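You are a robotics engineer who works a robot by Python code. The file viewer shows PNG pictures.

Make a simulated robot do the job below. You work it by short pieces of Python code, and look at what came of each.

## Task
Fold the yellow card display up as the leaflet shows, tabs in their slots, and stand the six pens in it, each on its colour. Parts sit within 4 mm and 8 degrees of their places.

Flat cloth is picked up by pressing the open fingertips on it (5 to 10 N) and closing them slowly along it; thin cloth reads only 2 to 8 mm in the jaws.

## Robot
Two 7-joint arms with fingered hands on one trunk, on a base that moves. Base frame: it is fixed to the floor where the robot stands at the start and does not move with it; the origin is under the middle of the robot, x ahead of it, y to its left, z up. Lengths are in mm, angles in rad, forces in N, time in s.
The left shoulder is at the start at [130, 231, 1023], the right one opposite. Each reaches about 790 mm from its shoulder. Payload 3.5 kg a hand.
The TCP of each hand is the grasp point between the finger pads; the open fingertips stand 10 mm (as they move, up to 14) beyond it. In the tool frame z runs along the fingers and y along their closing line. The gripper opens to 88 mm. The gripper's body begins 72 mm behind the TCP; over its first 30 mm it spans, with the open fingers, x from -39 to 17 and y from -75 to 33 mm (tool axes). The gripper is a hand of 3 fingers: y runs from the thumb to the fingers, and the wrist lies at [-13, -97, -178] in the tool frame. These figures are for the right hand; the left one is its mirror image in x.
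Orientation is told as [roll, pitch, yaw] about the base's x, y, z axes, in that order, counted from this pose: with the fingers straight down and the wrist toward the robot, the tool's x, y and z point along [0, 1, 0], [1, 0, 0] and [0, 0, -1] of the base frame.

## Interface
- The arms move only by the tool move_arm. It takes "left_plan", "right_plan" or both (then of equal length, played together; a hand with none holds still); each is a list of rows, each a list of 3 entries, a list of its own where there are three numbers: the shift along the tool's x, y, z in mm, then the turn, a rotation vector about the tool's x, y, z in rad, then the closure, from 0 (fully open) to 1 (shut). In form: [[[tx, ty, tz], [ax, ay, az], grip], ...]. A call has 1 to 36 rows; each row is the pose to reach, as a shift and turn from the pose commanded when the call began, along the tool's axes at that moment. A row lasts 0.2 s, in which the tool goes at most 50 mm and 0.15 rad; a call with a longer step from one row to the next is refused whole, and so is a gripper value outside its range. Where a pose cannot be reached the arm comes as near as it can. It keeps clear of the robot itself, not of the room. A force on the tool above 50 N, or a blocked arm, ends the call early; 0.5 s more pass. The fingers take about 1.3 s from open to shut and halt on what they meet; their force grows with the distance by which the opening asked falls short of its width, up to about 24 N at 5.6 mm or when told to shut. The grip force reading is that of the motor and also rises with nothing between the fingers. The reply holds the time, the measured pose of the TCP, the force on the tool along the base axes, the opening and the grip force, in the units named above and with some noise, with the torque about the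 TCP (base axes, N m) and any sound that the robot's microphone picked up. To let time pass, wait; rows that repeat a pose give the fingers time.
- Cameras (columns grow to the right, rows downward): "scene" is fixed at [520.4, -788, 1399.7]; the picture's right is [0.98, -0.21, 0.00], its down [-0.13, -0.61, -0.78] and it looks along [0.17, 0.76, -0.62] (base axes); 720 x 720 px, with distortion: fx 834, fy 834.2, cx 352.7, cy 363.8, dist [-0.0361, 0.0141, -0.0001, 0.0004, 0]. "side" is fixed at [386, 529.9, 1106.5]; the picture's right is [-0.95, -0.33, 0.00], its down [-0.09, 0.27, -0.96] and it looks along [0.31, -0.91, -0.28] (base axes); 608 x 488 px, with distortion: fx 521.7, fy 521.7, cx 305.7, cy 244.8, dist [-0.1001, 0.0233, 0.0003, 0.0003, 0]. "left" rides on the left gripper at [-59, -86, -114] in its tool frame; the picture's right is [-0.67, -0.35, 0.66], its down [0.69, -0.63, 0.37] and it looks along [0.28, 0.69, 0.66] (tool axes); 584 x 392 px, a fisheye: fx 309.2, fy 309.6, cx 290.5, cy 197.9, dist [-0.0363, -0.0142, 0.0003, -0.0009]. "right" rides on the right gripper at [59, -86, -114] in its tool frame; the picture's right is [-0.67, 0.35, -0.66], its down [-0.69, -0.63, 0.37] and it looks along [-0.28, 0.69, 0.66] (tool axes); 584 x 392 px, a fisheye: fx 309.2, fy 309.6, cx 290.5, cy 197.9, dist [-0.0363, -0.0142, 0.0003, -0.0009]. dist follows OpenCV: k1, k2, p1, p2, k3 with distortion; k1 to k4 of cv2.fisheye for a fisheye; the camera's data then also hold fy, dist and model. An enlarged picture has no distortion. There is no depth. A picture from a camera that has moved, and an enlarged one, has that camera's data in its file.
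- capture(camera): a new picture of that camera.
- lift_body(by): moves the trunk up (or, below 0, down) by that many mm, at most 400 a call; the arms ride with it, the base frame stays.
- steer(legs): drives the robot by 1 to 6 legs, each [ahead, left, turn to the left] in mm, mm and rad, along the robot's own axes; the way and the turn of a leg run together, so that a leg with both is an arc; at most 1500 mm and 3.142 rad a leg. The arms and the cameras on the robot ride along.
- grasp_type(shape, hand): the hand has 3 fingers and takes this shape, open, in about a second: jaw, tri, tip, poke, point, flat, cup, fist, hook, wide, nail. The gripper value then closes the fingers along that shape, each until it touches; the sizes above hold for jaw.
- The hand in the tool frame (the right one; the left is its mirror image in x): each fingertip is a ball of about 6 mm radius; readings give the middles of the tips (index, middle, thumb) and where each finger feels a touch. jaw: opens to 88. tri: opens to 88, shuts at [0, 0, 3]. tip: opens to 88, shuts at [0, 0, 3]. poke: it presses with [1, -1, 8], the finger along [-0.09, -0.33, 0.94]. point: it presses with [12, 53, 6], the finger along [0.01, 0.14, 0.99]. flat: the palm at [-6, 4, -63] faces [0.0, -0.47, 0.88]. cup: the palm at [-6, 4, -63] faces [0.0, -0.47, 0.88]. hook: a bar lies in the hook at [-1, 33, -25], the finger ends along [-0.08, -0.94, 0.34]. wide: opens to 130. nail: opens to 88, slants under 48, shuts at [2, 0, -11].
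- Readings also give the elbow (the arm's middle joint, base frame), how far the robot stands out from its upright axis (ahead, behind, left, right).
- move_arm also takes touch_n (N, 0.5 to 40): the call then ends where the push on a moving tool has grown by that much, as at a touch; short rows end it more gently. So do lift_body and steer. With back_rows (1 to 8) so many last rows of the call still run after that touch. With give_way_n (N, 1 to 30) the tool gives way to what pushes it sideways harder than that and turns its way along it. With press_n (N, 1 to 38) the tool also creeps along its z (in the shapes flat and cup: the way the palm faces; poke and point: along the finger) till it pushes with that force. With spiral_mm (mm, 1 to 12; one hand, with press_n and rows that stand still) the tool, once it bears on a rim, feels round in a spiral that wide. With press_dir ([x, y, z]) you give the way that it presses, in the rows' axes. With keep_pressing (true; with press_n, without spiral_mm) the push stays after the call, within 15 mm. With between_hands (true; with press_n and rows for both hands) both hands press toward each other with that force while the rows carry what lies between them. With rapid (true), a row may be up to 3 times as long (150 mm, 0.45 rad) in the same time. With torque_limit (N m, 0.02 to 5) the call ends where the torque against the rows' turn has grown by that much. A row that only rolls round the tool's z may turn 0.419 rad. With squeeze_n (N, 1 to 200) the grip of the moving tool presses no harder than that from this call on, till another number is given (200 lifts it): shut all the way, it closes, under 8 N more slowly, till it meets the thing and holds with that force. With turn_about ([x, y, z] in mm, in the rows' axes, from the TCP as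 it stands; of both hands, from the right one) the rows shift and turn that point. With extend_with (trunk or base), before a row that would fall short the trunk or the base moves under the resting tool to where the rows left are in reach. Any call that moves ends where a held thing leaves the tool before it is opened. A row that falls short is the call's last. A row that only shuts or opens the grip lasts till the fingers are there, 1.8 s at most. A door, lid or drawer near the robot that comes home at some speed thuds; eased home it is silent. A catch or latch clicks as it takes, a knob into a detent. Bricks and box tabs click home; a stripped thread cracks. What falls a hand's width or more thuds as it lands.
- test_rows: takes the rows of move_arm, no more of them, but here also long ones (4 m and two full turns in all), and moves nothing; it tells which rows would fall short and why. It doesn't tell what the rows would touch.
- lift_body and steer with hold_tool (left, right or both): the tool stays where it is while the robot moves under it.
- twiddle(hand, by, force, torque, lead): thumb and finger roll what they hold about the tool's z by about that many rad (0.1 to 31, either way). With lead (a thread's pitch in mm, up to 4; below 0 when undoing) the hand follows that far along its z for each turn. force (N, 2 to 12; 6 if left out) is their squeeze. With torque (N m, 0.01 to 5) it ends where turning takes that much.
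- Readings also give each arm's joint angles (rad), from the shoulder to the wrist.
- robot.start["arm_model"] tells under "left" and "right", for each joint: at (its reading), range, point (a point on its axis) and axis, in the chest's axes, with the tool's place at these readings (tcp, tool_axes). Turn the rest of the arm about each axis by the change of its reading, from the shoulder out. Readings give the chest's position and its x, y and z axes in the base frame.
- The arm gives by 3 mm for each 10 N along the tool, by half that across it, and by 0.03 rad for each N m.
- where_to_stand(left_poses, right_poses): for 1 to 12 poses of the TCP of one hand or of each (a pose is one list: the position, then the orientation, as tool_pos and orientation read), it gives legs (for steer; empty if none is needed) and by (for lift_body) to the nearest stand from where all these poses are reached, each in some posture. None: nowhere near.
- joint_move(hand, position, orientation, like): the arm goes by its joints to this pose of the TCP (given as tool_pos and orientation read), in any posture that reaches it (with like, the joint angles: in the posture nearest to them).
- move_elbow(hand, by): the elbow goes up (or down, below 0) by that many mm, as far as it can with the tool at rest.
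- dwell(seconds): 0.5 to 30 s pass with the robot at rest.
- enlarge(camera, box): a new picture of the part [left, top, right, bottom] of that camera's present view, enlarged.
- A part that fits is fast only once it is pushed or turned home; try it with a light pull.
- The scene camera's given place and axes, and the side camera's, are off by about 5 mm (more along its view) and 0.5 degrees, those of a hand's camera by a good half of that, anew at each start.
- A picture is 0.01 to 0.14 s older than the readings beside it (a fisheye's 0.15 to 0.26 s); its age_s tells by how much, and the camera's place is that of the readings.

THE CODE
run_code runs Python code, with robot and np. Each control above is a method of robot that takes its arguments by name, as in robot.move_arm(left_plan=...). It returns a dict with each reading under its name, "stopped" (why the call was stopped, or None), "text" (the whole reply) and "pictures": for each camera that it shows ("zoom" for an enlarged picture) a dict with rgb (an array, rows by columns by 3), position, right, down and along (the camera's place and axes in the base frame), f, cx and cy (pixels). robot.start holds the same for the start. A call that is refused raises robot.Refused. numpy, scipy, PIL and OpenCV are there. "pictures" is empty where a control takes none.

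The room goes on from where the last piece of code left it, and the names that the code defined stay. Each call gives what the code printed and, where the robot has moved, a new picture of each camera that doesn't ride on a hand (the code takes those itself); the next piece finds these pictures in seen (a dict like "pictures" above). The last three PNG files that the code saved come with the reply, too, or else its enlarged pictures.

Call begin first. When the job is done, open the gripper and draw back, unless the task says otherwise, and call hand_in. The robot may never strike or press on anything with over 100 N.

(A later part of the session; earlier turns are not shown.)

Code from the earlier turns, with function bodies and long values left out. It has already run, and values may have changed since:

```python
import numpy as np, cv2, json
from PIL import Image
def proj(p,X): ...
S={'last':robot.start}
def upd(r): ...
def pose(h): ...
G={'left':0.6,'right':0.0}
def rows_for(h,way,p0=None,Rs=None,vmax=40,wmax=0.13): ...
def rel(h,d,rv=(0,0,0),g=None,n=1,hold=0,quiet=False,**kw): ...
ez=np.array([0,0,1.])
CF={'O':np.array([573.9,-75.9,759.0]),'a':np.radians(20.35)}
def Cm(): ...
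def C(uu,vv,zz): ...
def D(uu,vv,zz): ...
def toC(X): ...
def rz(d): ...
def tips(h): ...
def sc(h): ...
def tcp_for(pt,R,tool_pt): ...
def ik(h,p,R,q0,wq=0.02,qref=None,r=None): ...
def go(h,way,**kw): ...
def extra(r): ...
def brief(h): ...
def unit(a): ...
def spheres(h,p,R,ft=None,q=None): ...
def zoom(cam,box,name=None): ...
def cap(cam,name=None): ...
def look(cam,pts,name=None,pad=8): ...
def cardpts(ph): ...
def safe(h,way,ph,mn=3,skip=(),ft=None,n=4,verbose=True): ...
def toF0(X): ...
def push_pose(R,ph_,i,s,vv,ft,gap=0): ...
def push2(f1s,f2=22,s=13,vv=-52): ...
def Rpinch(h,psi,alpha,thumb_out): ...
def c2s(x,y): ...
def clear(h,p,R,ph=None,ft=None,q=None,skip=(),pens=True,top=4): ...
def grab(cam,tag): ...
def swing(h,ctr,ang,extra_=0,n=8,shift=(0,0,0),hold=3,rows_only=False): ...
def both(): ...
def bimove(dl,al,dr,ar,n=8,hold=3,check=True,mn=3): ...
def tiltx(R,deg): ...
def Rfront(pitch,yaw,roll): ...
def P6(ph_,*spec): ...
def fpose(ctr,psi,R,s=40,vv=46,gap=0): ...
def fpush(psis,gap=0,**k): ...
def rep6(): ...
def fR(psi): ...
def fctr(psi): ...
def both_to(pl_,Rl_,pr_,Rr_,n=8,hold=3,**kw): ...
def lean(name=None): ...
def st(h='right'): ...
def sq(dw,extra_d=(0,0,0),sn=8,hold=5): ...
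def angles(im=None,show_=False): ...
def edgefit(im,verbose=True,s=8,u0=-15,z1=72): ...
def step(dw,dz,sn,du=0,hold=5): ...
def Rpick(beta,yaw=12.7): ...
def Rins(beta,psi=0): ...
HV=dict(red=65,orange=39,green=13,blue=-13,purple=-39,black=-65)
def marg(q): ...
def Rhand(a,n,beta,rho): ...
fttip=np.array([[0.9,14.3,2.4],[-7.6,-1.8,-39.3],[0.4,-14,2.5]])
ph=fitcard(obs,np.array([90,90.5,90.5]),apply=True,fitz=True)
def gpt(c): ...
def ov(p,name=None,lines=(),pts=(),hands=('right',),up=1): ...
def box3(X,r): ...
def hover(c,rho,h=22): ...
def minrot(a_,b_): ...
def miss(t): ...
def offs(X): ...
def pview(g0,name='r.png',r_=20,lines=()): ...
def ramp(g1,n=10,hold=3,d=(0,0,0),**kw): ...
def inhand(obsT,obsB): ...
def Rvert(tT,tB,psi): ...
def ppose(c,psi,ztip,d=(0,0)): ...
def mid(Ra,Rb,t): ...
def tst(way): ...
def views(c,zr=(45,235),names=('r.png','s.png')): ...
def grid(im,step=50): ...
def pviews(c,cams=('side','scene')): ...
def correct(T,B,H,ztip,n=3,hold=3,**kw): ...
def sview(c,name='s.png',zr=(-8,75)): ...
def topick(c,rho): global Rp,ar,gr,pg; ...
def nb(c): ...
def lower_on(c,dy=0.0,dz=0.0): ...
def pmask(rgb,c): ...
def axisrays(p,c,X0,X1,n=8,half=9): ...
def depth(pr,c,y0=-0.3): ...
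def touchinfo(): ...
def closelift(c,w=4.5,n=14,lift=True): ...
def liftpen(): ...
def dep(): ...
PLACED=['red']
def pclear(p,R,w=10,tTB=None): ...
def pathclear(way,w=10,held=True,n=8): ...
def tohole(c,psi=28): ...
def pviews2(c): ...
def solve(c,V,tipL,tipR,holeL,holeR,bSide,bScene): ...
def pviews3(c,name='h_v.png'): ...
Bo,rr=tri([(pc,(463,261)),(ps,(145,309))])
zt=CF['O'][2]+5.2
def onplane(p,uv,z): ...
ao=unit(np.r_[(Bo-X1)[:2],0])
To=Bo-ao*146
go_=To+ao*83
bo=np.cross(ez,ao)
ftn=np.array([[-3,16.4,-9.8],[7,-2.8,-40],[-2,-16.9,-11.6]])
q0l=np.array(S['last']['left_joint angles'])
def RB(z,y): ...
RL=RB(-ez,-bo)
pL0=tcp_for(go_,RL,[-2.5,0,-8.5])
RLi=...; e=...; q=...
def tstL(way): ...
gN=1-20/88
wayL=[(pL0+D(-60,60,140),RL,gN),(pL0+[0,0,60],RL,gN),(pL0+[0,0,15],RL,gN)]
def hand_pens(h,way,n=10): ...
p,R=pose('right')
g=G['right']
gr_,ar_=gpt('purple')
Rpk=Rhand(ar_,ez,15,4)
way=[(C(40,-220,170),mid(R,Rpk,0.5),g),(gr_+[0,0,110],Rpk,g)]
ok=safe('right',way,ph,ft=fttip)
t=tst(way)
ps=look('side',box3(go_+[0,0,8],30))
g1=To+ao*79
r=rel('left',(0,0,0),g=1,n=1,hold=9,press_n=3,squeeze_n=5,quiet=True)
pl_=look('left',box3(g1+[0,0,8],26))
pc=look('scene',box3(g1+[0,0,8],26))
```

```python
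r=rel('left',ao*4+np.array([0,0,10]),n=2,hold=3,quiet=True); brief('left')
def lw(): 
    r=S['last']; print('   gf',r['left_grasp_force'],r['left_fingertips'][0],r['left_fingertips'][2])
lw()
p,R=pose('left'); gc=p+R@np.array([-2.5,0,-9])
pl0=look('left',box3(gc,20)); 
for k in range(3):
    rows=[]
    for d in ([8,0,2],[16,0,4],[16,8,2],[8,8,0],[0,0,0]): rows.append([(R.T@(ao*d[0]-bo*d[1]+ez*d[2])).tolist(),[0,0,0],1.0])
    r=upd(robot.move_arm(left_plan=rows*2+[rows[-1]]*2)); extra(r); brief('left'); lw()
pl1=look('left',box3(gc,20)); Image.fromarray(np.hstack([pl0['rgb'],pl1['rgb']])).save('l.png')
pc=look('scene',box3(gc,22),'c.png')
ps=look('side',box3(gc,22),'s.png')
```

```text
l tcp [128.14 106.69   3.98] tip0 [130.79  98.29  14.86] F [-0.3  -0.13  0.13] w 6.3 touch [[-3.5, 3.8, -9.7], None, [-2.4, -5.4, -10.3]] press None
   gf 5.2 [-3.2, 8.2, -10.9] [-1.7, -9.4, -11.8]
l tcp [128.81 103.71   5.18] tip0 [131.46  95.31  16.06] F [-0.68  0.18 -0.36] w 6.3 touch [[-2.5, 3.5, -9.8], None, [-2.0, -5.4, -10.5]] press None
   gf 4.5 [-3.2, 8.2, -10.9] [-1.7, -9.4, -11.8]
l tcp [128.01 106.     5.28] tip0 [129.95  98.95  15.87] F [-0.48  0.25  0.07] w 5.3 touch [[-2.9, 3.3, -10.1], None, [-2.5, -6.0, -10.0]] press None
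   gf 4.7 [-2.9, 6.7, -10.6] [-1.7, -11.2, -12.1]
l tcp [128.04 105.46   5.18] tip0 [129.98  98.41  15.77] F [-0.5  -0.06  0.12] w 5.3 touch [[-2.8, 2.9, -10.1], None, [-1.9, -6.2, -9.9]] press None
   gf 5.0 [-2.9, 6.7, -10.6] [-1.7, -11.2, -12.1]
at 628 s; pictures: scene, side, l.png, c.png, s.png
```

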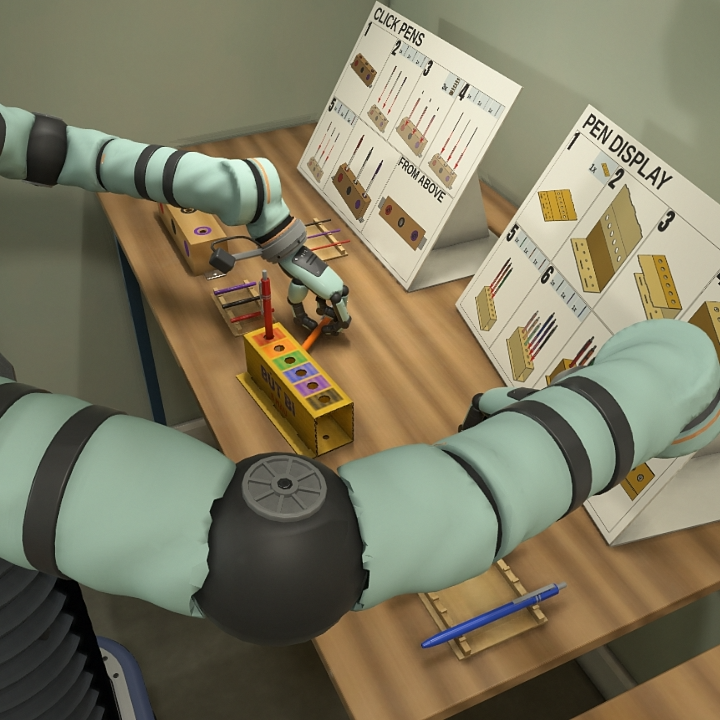

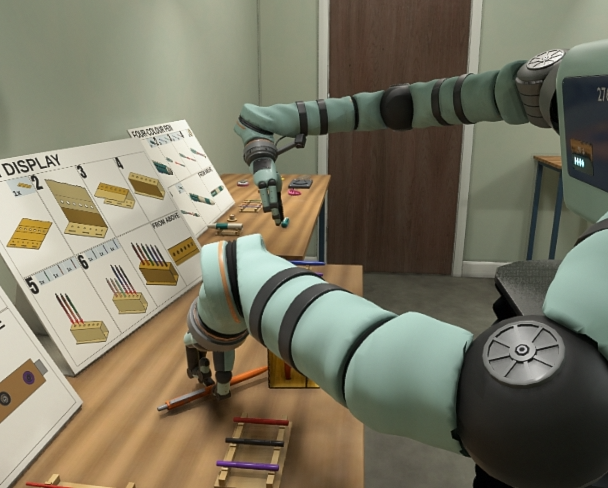

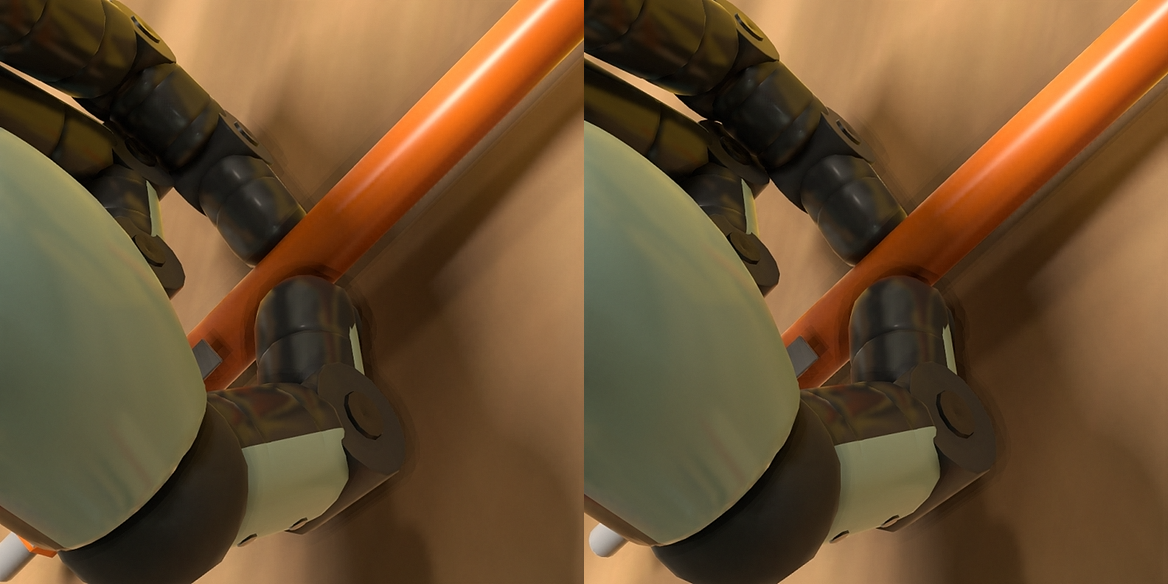

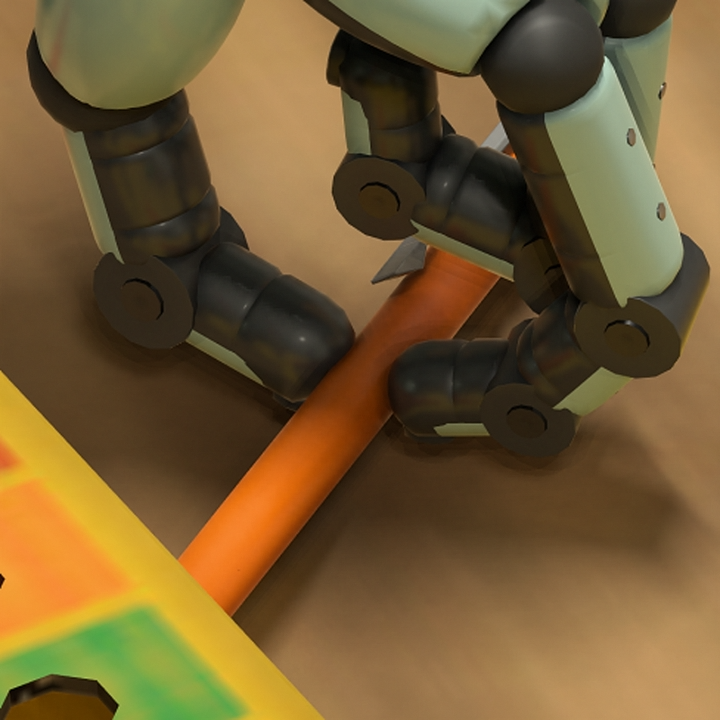

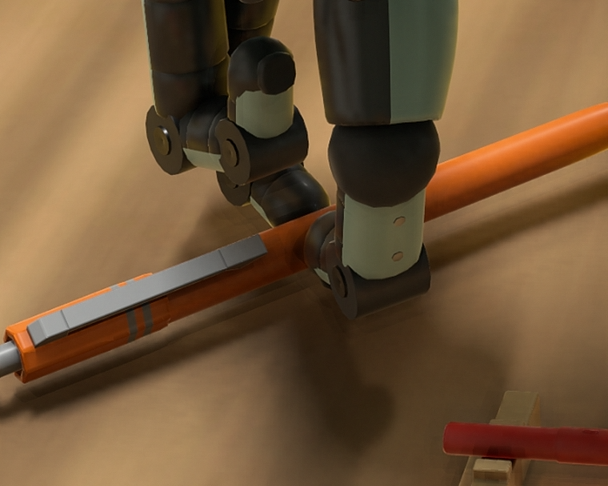

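```python
r=rel('left',(0,0,-3),n=1,hold=1,quiet=True)
p,R=pose('left'); gc=p+R@np.array([-2.5,0,-9]); ims=[]
box=None
for k in range(5):
    rows=[]
    for d in ([8,0,2],[16,0,4],[16,8,2],[8,8,0],[0,0,0]): rows.append([(R.T@(ao*d[0]-bo*d[1]+ez*d[2])).tolist(),[0,0,0],1.0])
    r=upd(robot.move_arm(left_plan=rows*4+[rows[-1]]*2)); extra(r); brief('left'); lw()
    if box is None:
        uv=proj(cap('left'),box3(gc,16)); box=[*uv.min(0),*uv.max(0)]
    ims.append(zoom('left',box)['rgb'])
    if r['stopped']: break
Image.fromarray(np.hstack([ims[0],ims[len(ims)//2],ims[-1]])).save('l.png')
pc=look('scene',box3(gc,22),'c.png')
```

```text
l tcp [127.13 103.45   2.38] tip0 [129.24  95.38  13.37] F [-0.38  0.12  0.13] w 4.8 touch [[-3.5, 3.6, -10.0], None, [-1.1, -7.3, -9.8]] press None
   gf 5.1 [-3.4, 7.6, -11.0] [-2.0, -11.3, -11.3]
l tcp [129.08 105.74   2.48] tip0 [131.22  97.68  13.47] F [ 0.14 -0.13 -0.26] w 5.0 touch [[-3.0, 3.3, -10.1], None, [-2.6, -5.8, -10.7]] press None
   gf 4.9 [-3.4, 7.6, -11.0] [-2.0, -11.3, -11.3]
l tcp [126.57 104.28   3.18] tip0 [128.68  96.2   14.16] F [-0.39 -0.02  0.27] w 5.0 touch [[-3.4, 3.9, -10.4], None, [-3.2, -6.1, -10.3]] press None
   gf 5.3 [-3.4, 7.6, -11.0] [-2.0, -11.3, -11.3]
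l tcp [127.92 106.03   2.38] tip0 [130.06  97.97  13.36] F [-0.13  0.47  0.16] w 5.2 touch [[-1.9, 2.9, -8.4], None, [-2.0, -7.1, -9.9]] press None
   gf 4.9 [-3.4, 7.6, -11.0] [-2.0, -11.3, -11.3]
l tcp [130.06 105.19   1.98] tip0 [132.21  97.12  12.96] F [-0.49  0.04  0.45] w 4.4 touch [[-3.8, 3.8, -9.5], None, [-1.4, -6.3, -9.0]] press None
   gf 5.2 [-3.4, 7.6, -11.0] [-2.4, -10.7, -11.5]
at 651 s; pictures: scene, side, l.png, c.png
```

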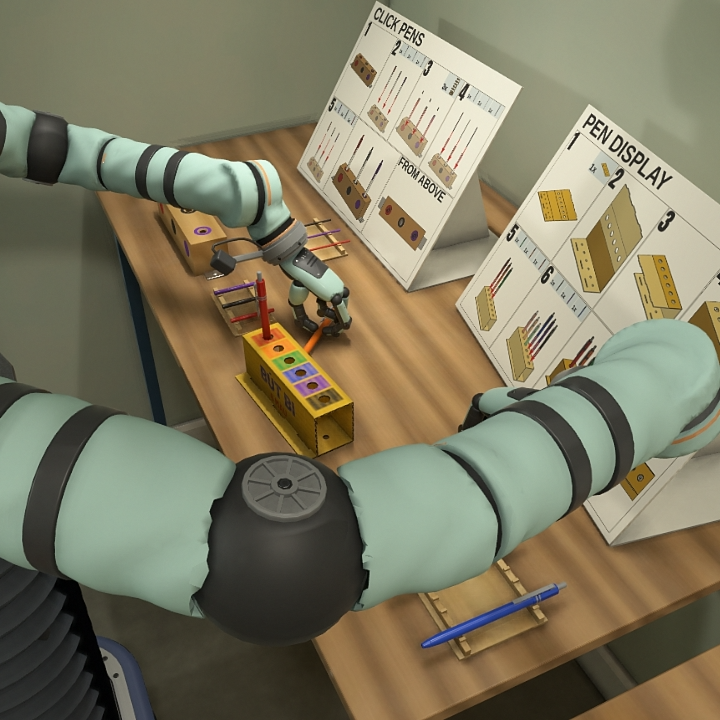

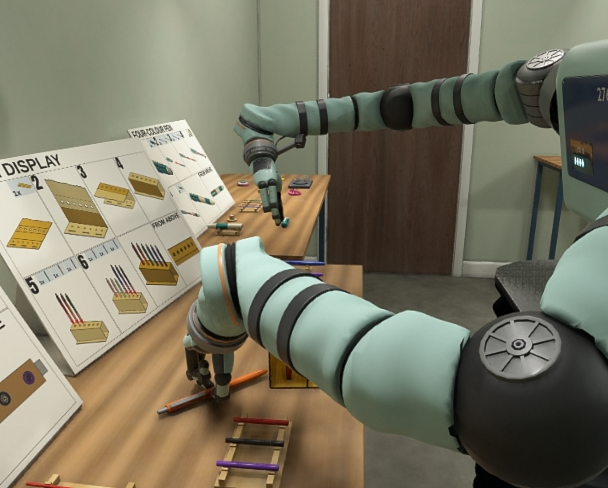

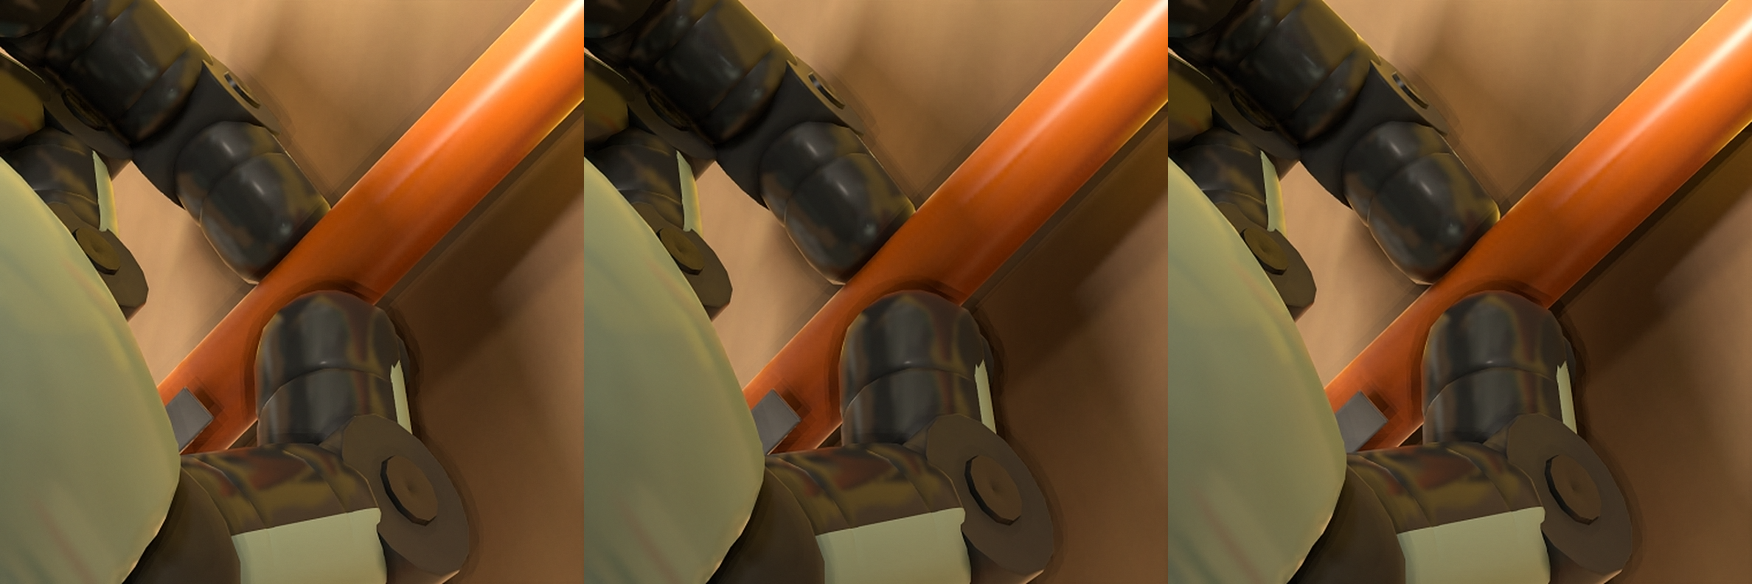

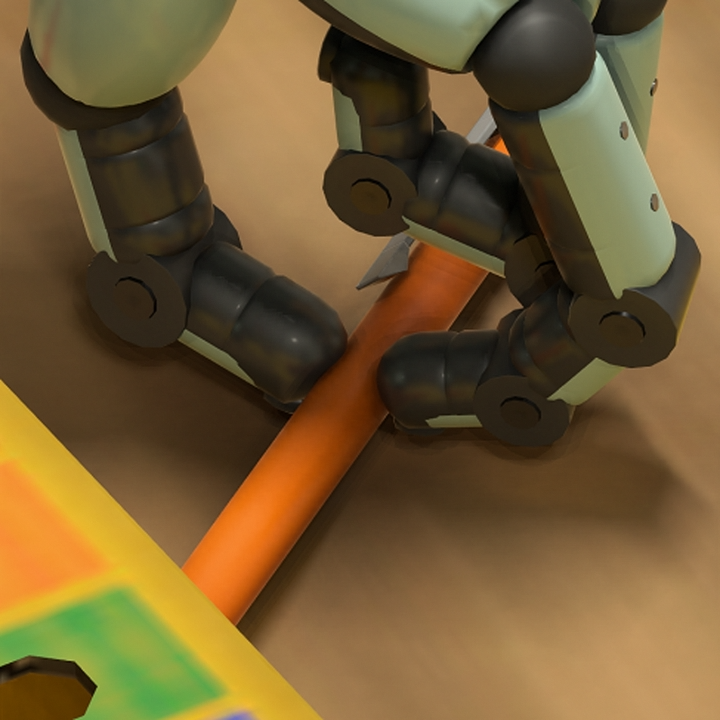

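```python
r=rel('left',ao*10,n=2,hold=1,quiet=True)
p,R=pose('left'); gc=p+R@np.array([-2.5,0,-9]); ims=[]
for k in range(5):
    rows=[]
    for d in ([8,0,2],[16,0,4],[16,8,2],[8,8,0],[0,0,0]): rows.append([(R.T@(ao*d[0]-bo*d[1]+ez*d[2])).tolist(),[0,0,0],1.0])
    r=upd(robot.move_arm(left_plan=rows*4+[rows[-1]]*2)); extra(r); brief('left'); lw()
    ims.append(zoom('left',box)['rgb'])
    if r['stopped']: break
Image.fromarray(np.hstack([ims[0],ims[len(ims)//2],ims[-1]])).save('l.png')
pc=look('scene',box3(gc,22),'c.png')
```

```text
l tcp [136.19 110.37   3.38] tip0 [138.35 102.3   14.35] F [-0.43 -0.4   0.2 ] w 5.2 touch [[-2.6, 4.1, -9.4], None, [-0.6, -5.1, -8.6]] press None
   gf 4.8 [-3.4, 7.6, -11.0] [-2.6, -9.8, -12.0]
l tcp [136.4  110.08   3.28] tip0 [138.57 102.01  14.25] F [-0.55 -0.47  0.3 ] w 5.1 touch [[-2.2, 2.6, -9.3], None, [-2.4, -6.2, -9.7]] press None
   gf 5.0 [-3.4, 7.6, -11.0] [-1.5, -9.8, -12.5]
l tcp [138.07 111.52   2.18] tip0 [140.19 103.45  13.16] F [ 0.12 -0.43 -0.31] w 5.1 touch [[-1.3, 3.8, -9.1], None, [-2.0, -6.6, -8.7]] press None
   gf 4.8 [-3.4, 7.6, -11.0] [-1.5, -9.8, -12.5]
l tcp [136.61 111.6    3.08] tip0 [138.75 103.53  14.06] F [-0.27  0.08 -0.21] w 5.0 touch [[-2.3, 3.4, -8.3], None, [-1.6, -6.2, -9.0]] press None
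   gf 5.0 [-3.4, 7.6, -11.0] [-1.5, -9.8, -12.5]
l tcp [136.26 111.19   2.58] tip0 [138.38 103.13  13.57] F [-0.28  0.    0.3 ] w 5.0 touch [[-2.0, 2.7, -8.1], None, [-0.8, -5.7, -8.6]] press None
   gf 5.5 [-3.4, 7.6, -11.0] [-1.5, -9.8, -12.5]
at 674 s; pictures: scene, side, l.png, c.png
```

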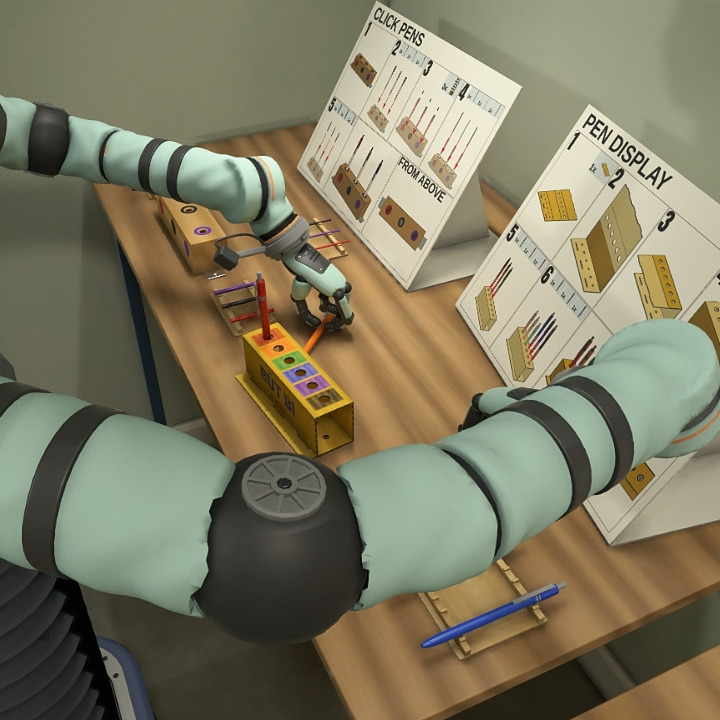

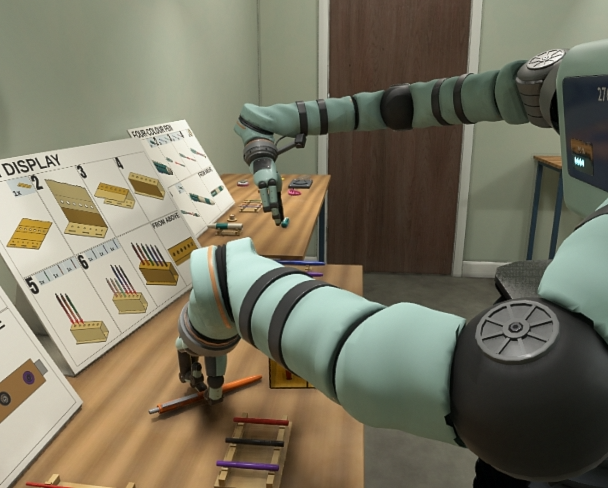

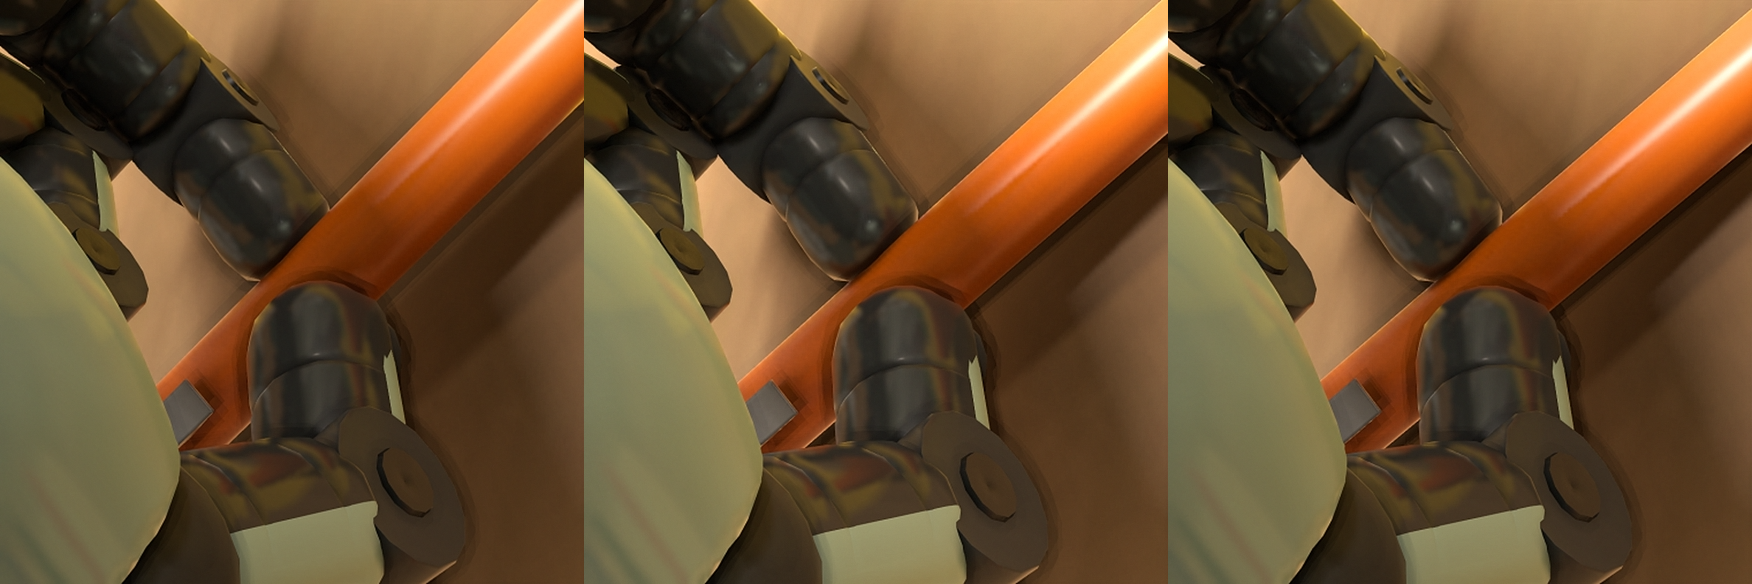

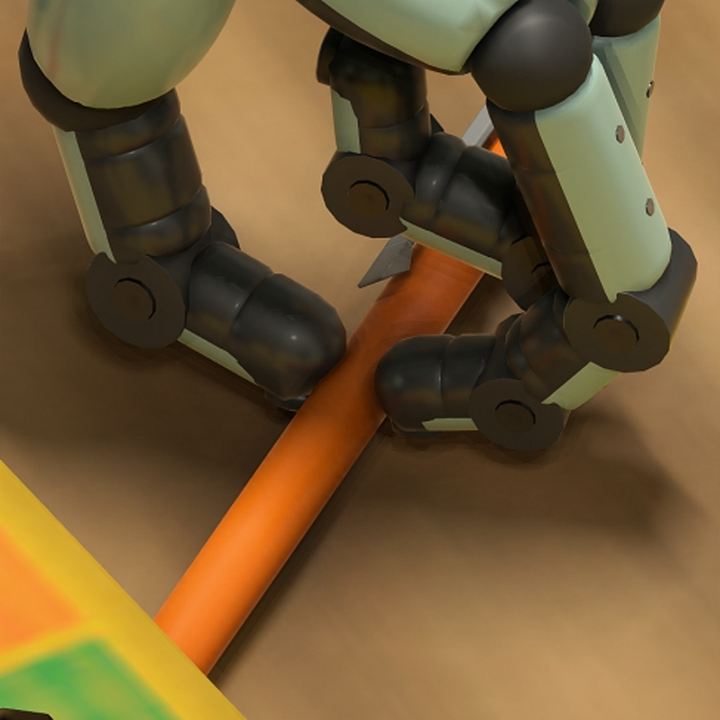

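```python
pa=look('scene',np.array([C(u,v,z) for u in(0,70) for v in (-90,90) for z in (0,60)]),'a.png')
pr=cap('right'); print(toC(pr['position']),Cm().T@pr['along'])
ov(pr,'r.png',pts=[C(39,39,58)],hands=(),up=1.5)
prz=look('right',np.array([C(u,v,z) for u in(0,70) for v in (-90,90) for z in (0,100)]),'r2.png')
```

```text
[  24.05 -380.29  243.35] [ 0.19  0.72 -0.67]
at 674 s; pictures: a.png, r.png, r2.png
```

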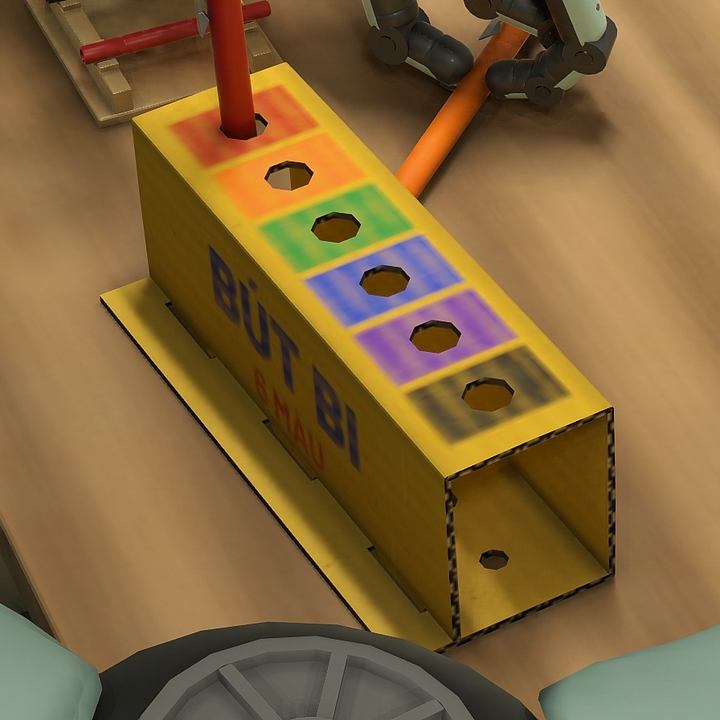

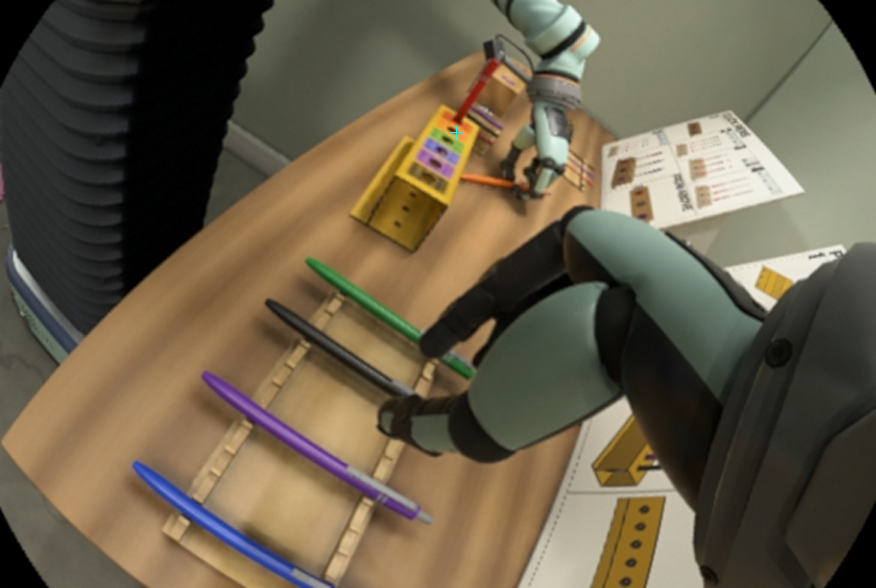

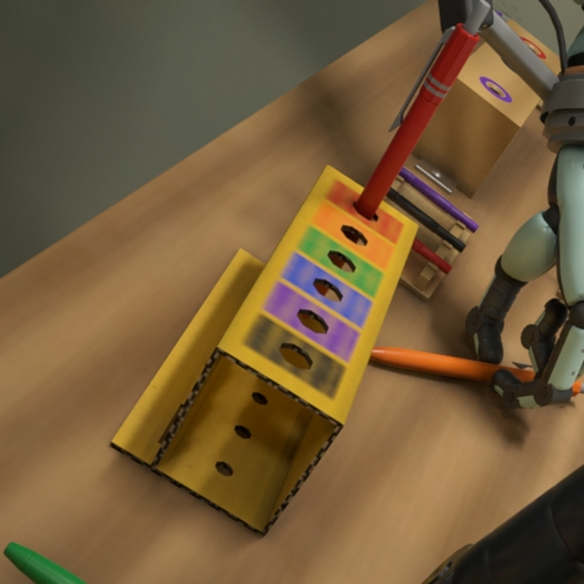

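```python
def refit(p,d,z=58.3):
    A=np.array([[39,HV[c]] for c in d],float); B_=np.array([toC(onplane(p,uv,CF['O'][2]+z))[:2] for uv in d.values()])
    ca,cb=A.mean(0),B_.mean(0); A0_,B0_=A-ca,B_-cb; th=np.arctan2((A0_[:,0]*B0_[:,1]-A0_[:,1]*B0_[:,0]).sum(),(A0_*B0_).sum())
    M=np.array([[np.cos(th),-np.sin(th)],[np.sin(th),np.cos(th)]]); t=cb-M@ca
    print('shift',t.round(1),'turn %.2f'%np.degrees(th),'res',np.linalg.norm(A@M.T+t-B_,axis=1).round(1))
    CF['O']=C(t[0],t[1],0); CF['a']+=th
refit(pa,dict(orange=(289,175),green=(336,227),blue=(385,280),purple=(436,336),black=(488,394)),z=58.3)
r=rel('left',(0,0,-5),n=3,hold=1,touch_n=1.5,quiet=True); brief('left')
r=rel('left',(0,0,0),g=1-20/88,n=4,hold=4,quiet=True); brief('left')
r=rel('left',(0,0,0),n=10,press_n=3,quiet=True); brief('left')
p,R=pose('left'); gc=p+R@np.array([-2.5,0,-9])
pc=look('scene',box3(gc,26),'c0.png')
```

```text
shift [-0.3  0.1] turn 0.81 res [0.2 0.2 0.1 0.1 0.2]
  > stopped in row 4 (left hand): the force on the tool changed by as much as was asked; the commanded pose now lies on the row's line, as far along as the tool got
l tcp [138.01 108.86  -1.42] tip0 [140.03 100.77   9.57] F [ 0.01  0.32 -0.1 ] w 5.2 touch [[-2.0, 2.6, -8.2], None, [-1.7, -6.2, -9.1]] press None
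l tcp [138.01 108.86  -1.42] tip0 [146.58  94.34   8.66] F [ 0.05 -0.02  0.32] w 19.4 touch None press None
l tcp [139.26 109.37  -3.32] tip0 [147.79  94.86   6.81] F [-0.26  0.13  2.87] w 19.8 touch [[-5.3, 13.5, -5.0], None, None] press None
at 681 s; pictures: scene, side, c0.png
```

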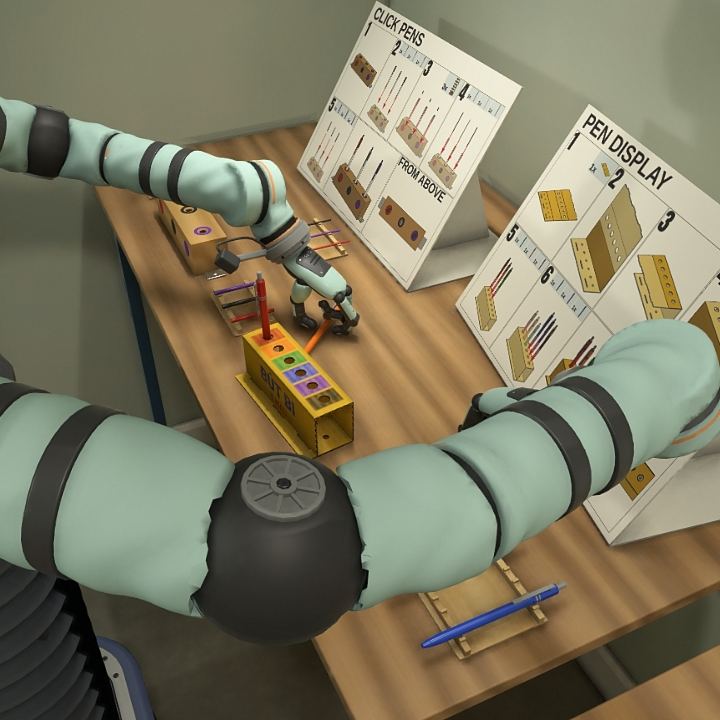

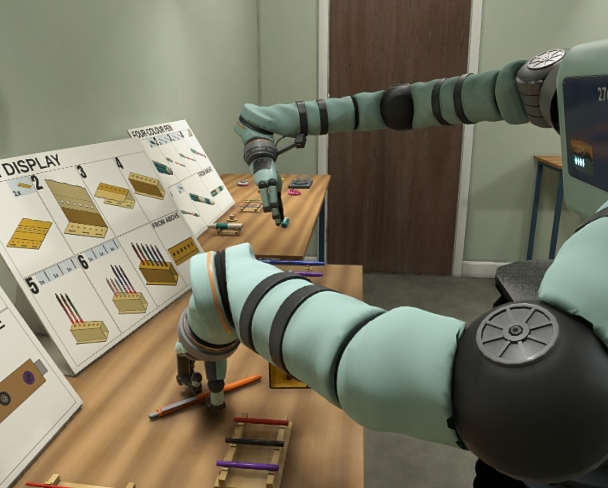

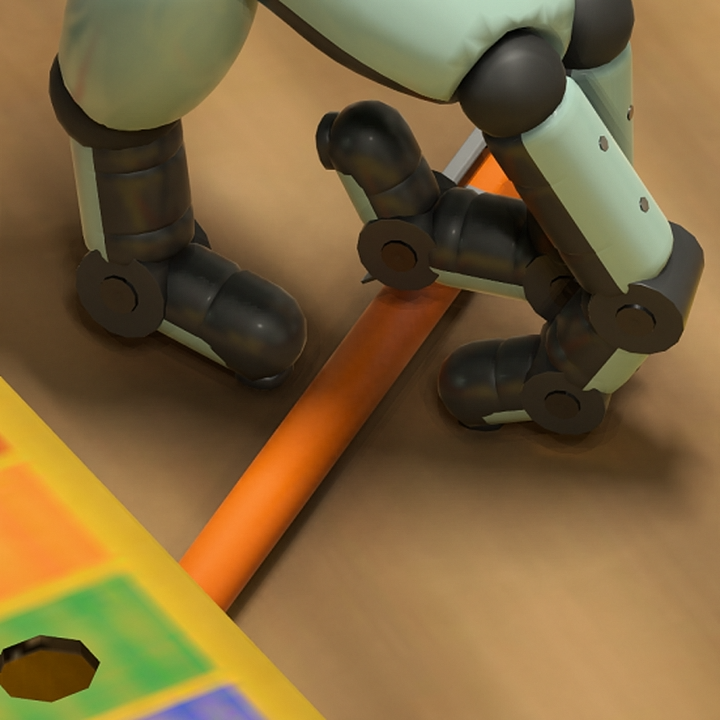

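```python
r=rel('left',bo*0.8,rv=-ao*np.radians(2.5),n=2,hold=1,quiet=True)
r=rel('left',(0,0,0),n=8,press_n=4,quiet=True); brief('left')
r=rel('left',(0,0,0),g=1,n=1,hold=9,press_n=4,squeeze_n=4,quiet=True); brief('left'); lw()
p,R=pose('left')
ps=look('side',np.array([C(u,v,z) for u in (65,200) for v in (50,160) for z in (0,20)]),'s.png',pad=2)
pr=look('right',np.array([C(u,v,z) for u in (65,200) for v in (50,160) for z in (0,20)]),'r.png',pad=2)
pl_=look('left',np.array([p-ao*90,p+ao*72,p+[0,0,25],p-[0,0,10]]),'l.png')
def RvertL(tT,tB,psi):
    at=unit(tB-tT); zt=np.array([0,0,1.]); f=unit(zt-at*(zt@at)); M=Cm()@rz(psi)
    return np.column_stack([M[:,0],np.cross(ez,M[:,0]),ez])@np.column_stack([f,np.cross(at,f),at]).T
tT=np.array([-81.5,-1,-8.5]); tB=np.array([64.5,-1,-8.5])
def routeL(tT,tB,psi=42):
    p,R=pose('left'); RI=RvertL(tT,tB,psi); pI=C(39,39,76)-RI@tT; pc_=toC(p)
    return [(p+[0,0,60],R,1),(C(pc_[0],pc_[1]-10,235),mid(R,RI,0.25),1),(C(120,70,255),RI,1),(C(60,15,255),RI,1),(pI+D(8,-12,20),RI,1),(pI,RI,1)]
way=routeL(tT,tB); print(safe('left',way[1:],ph,ft=ftn),hand_pens('left',way),tstL(way),tstL(way+[(way[-1][0]-[0,0,76],way[-1][1],1)]))
print(hand_pens('left',way[:4]),hand_pens('left',way+[(way[-1][0]-[0,0,76],way[-1][1],1)]))
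```

```text
l tcp [138.39 111.07  -2.62] tip0 [146.72  96.94   8.18] F [-0.59  0.62  4.1 ] w 20.5 touch [None, None, [-1.1, -16.8, -5.3]] press None
l tcp [138.17 109.87  -3.92] tip0 [139.21 104.57   7.31] F [ 0.14 -0.09  3.37] w 6.4 touch [[-4.3, 2.9, -8.3], None, [-1.6, -8.8, -9.7]] press None
   gf 3.8 [-2.5, 5.3, -11.0] [-1.6, -12.2, -12.6]
worst ('thumbtip/kit', 46.0) q [ 1.18  0.34 -1.47  1.9   0.63 -2.76  1.25]
True (np.float64(10.0), 'thumbtip', 'red') every row is in reach every row is in reach
(np.float64(53.8), 'camera', 'red') (np.float64(7.0), 'thumbtip', 'red')
at 686 s; pictures: scene, side, s.png, r.png, l.png
```

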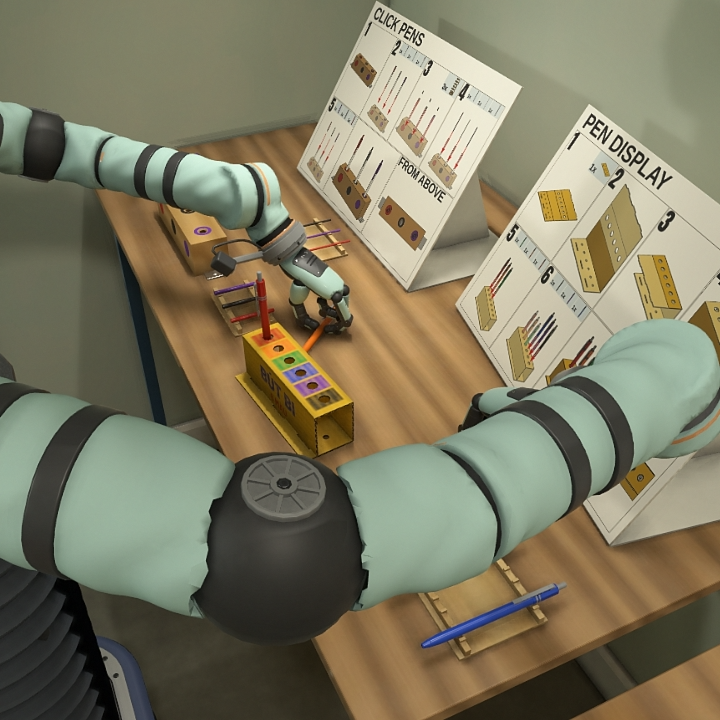

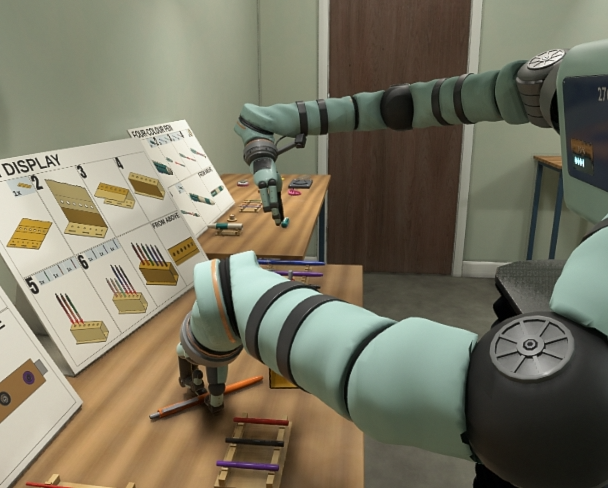

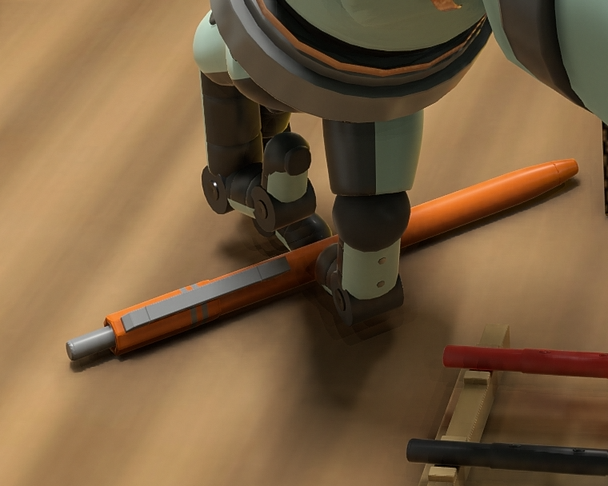

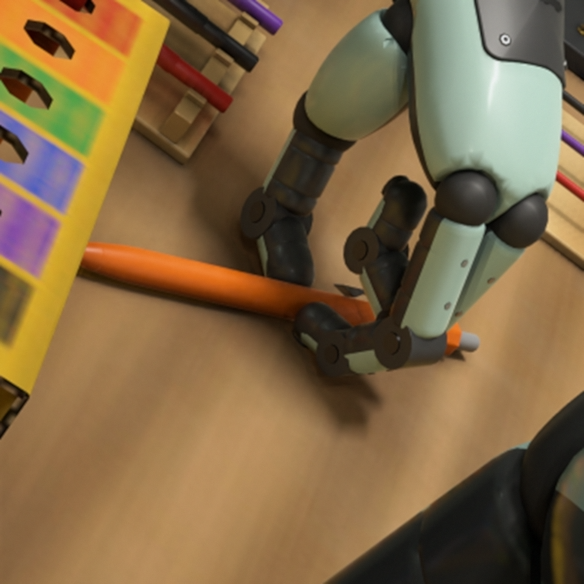

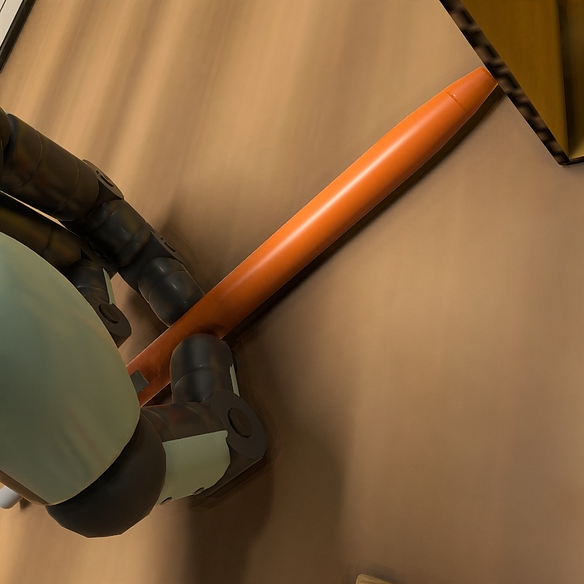

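```python
r=rel('left',ao*3+np.array([0,0,12]),n=2,hold=2,quiet=True); brief('left'); lw()
p,R=pose('left'); rows=[]
for d in ([8,0,2],[16,0,4],[16,8,2],[8,8,0],[0,0,0]): rows.append([(R.T@(ao*d[0]-bo*d[1]+ez*d[2])).tolist(),[0,0,0],1.0])
r=upd(robot.move_arm(left_plan=rows*2+[rows[-1]]*4)); extra(r); brief('left'); lw()
p,R=pose('left')
ps=look('side',np.array([C(u,v,z) for u in (65,205) for v in (50,160) for z in (5,30)]),'s.png',pad=2)
pl_=look('left',np.array([p-ao*92,p+ao*80,p+[0,0,25],p-[0,0,10]]),'l.png',pad=14)
```

```text
l tcp [141.97 112.75   6.98] tip0 [143.02 107.42  18.19] F [ 0.35  0.06 -0.21] w 5.4 touch [[-2.0, 2.0, -9.6], None, [-1.7, -7.2, -11.8]] press None
   gf 3.9 [-2.5, 5.3, -11.0] [-2.0, -11.6, -11.9]
l tcp [138.8  111.02   7.28] tip0 [139.85 105.69  18.49] F [ 0.13 -0.02  0.  ] w 5.4 touch [[-2.9, 1.8, -9.7], None, [-2.7, -6.9, -11.2]] press None
   gf 4.2 [-2.5, 5.3, -11.0] [-2.0, -11.6, -11.9]
at 690 s; pictures: scene, side, s.png, l.png
```

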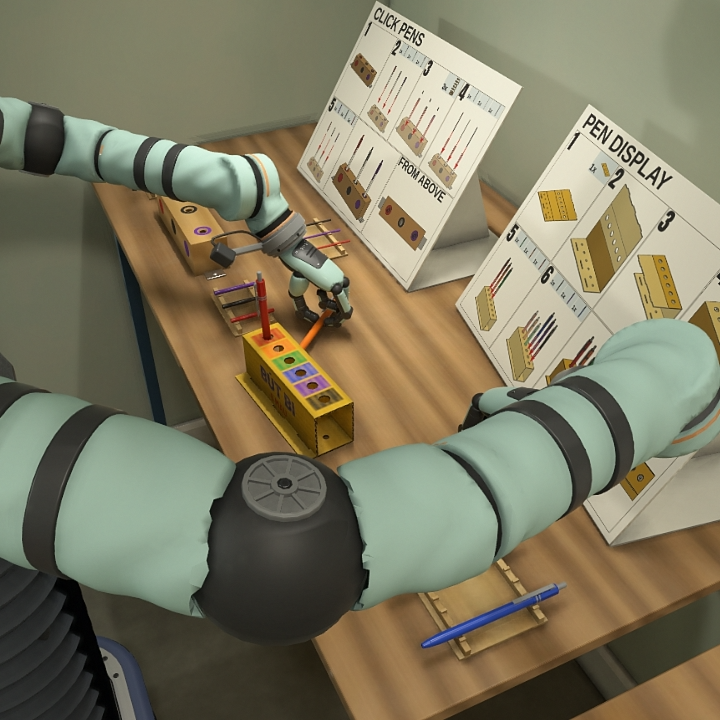

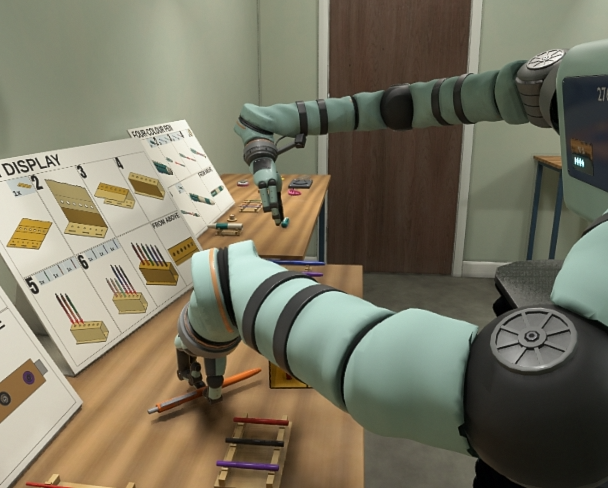

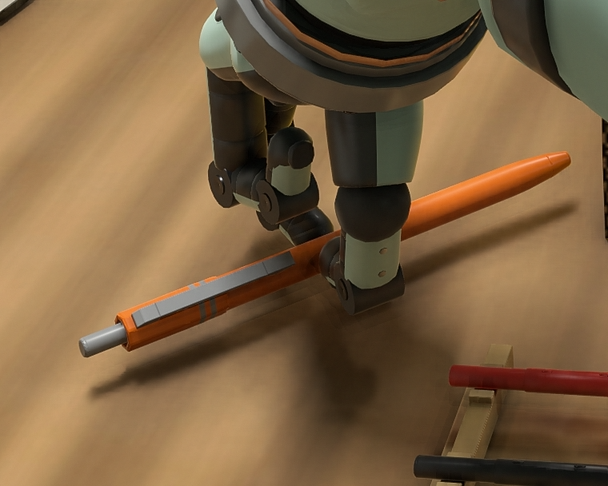

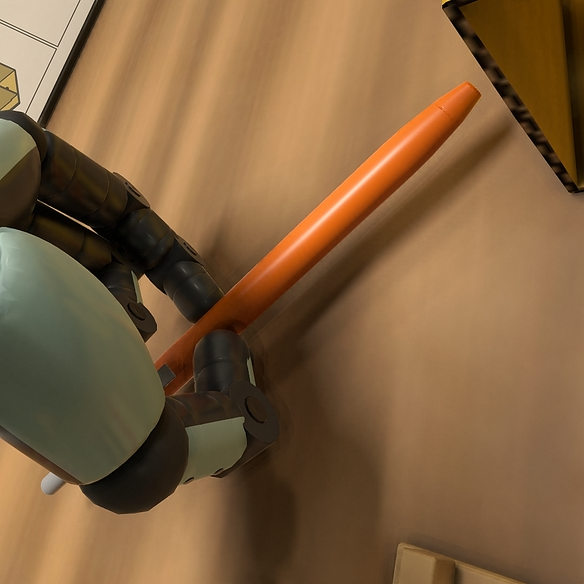

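```python
pts=np.array([C(u,v,z) for u in (65,205) for v in (50,160) for z in (5,30)])
pr=look('right',pts,'r.png',pad=2); pc=look('scene',pts,'c.png',pad=2)
```

```text
at 690 s; pictures: r.png, c.png
```

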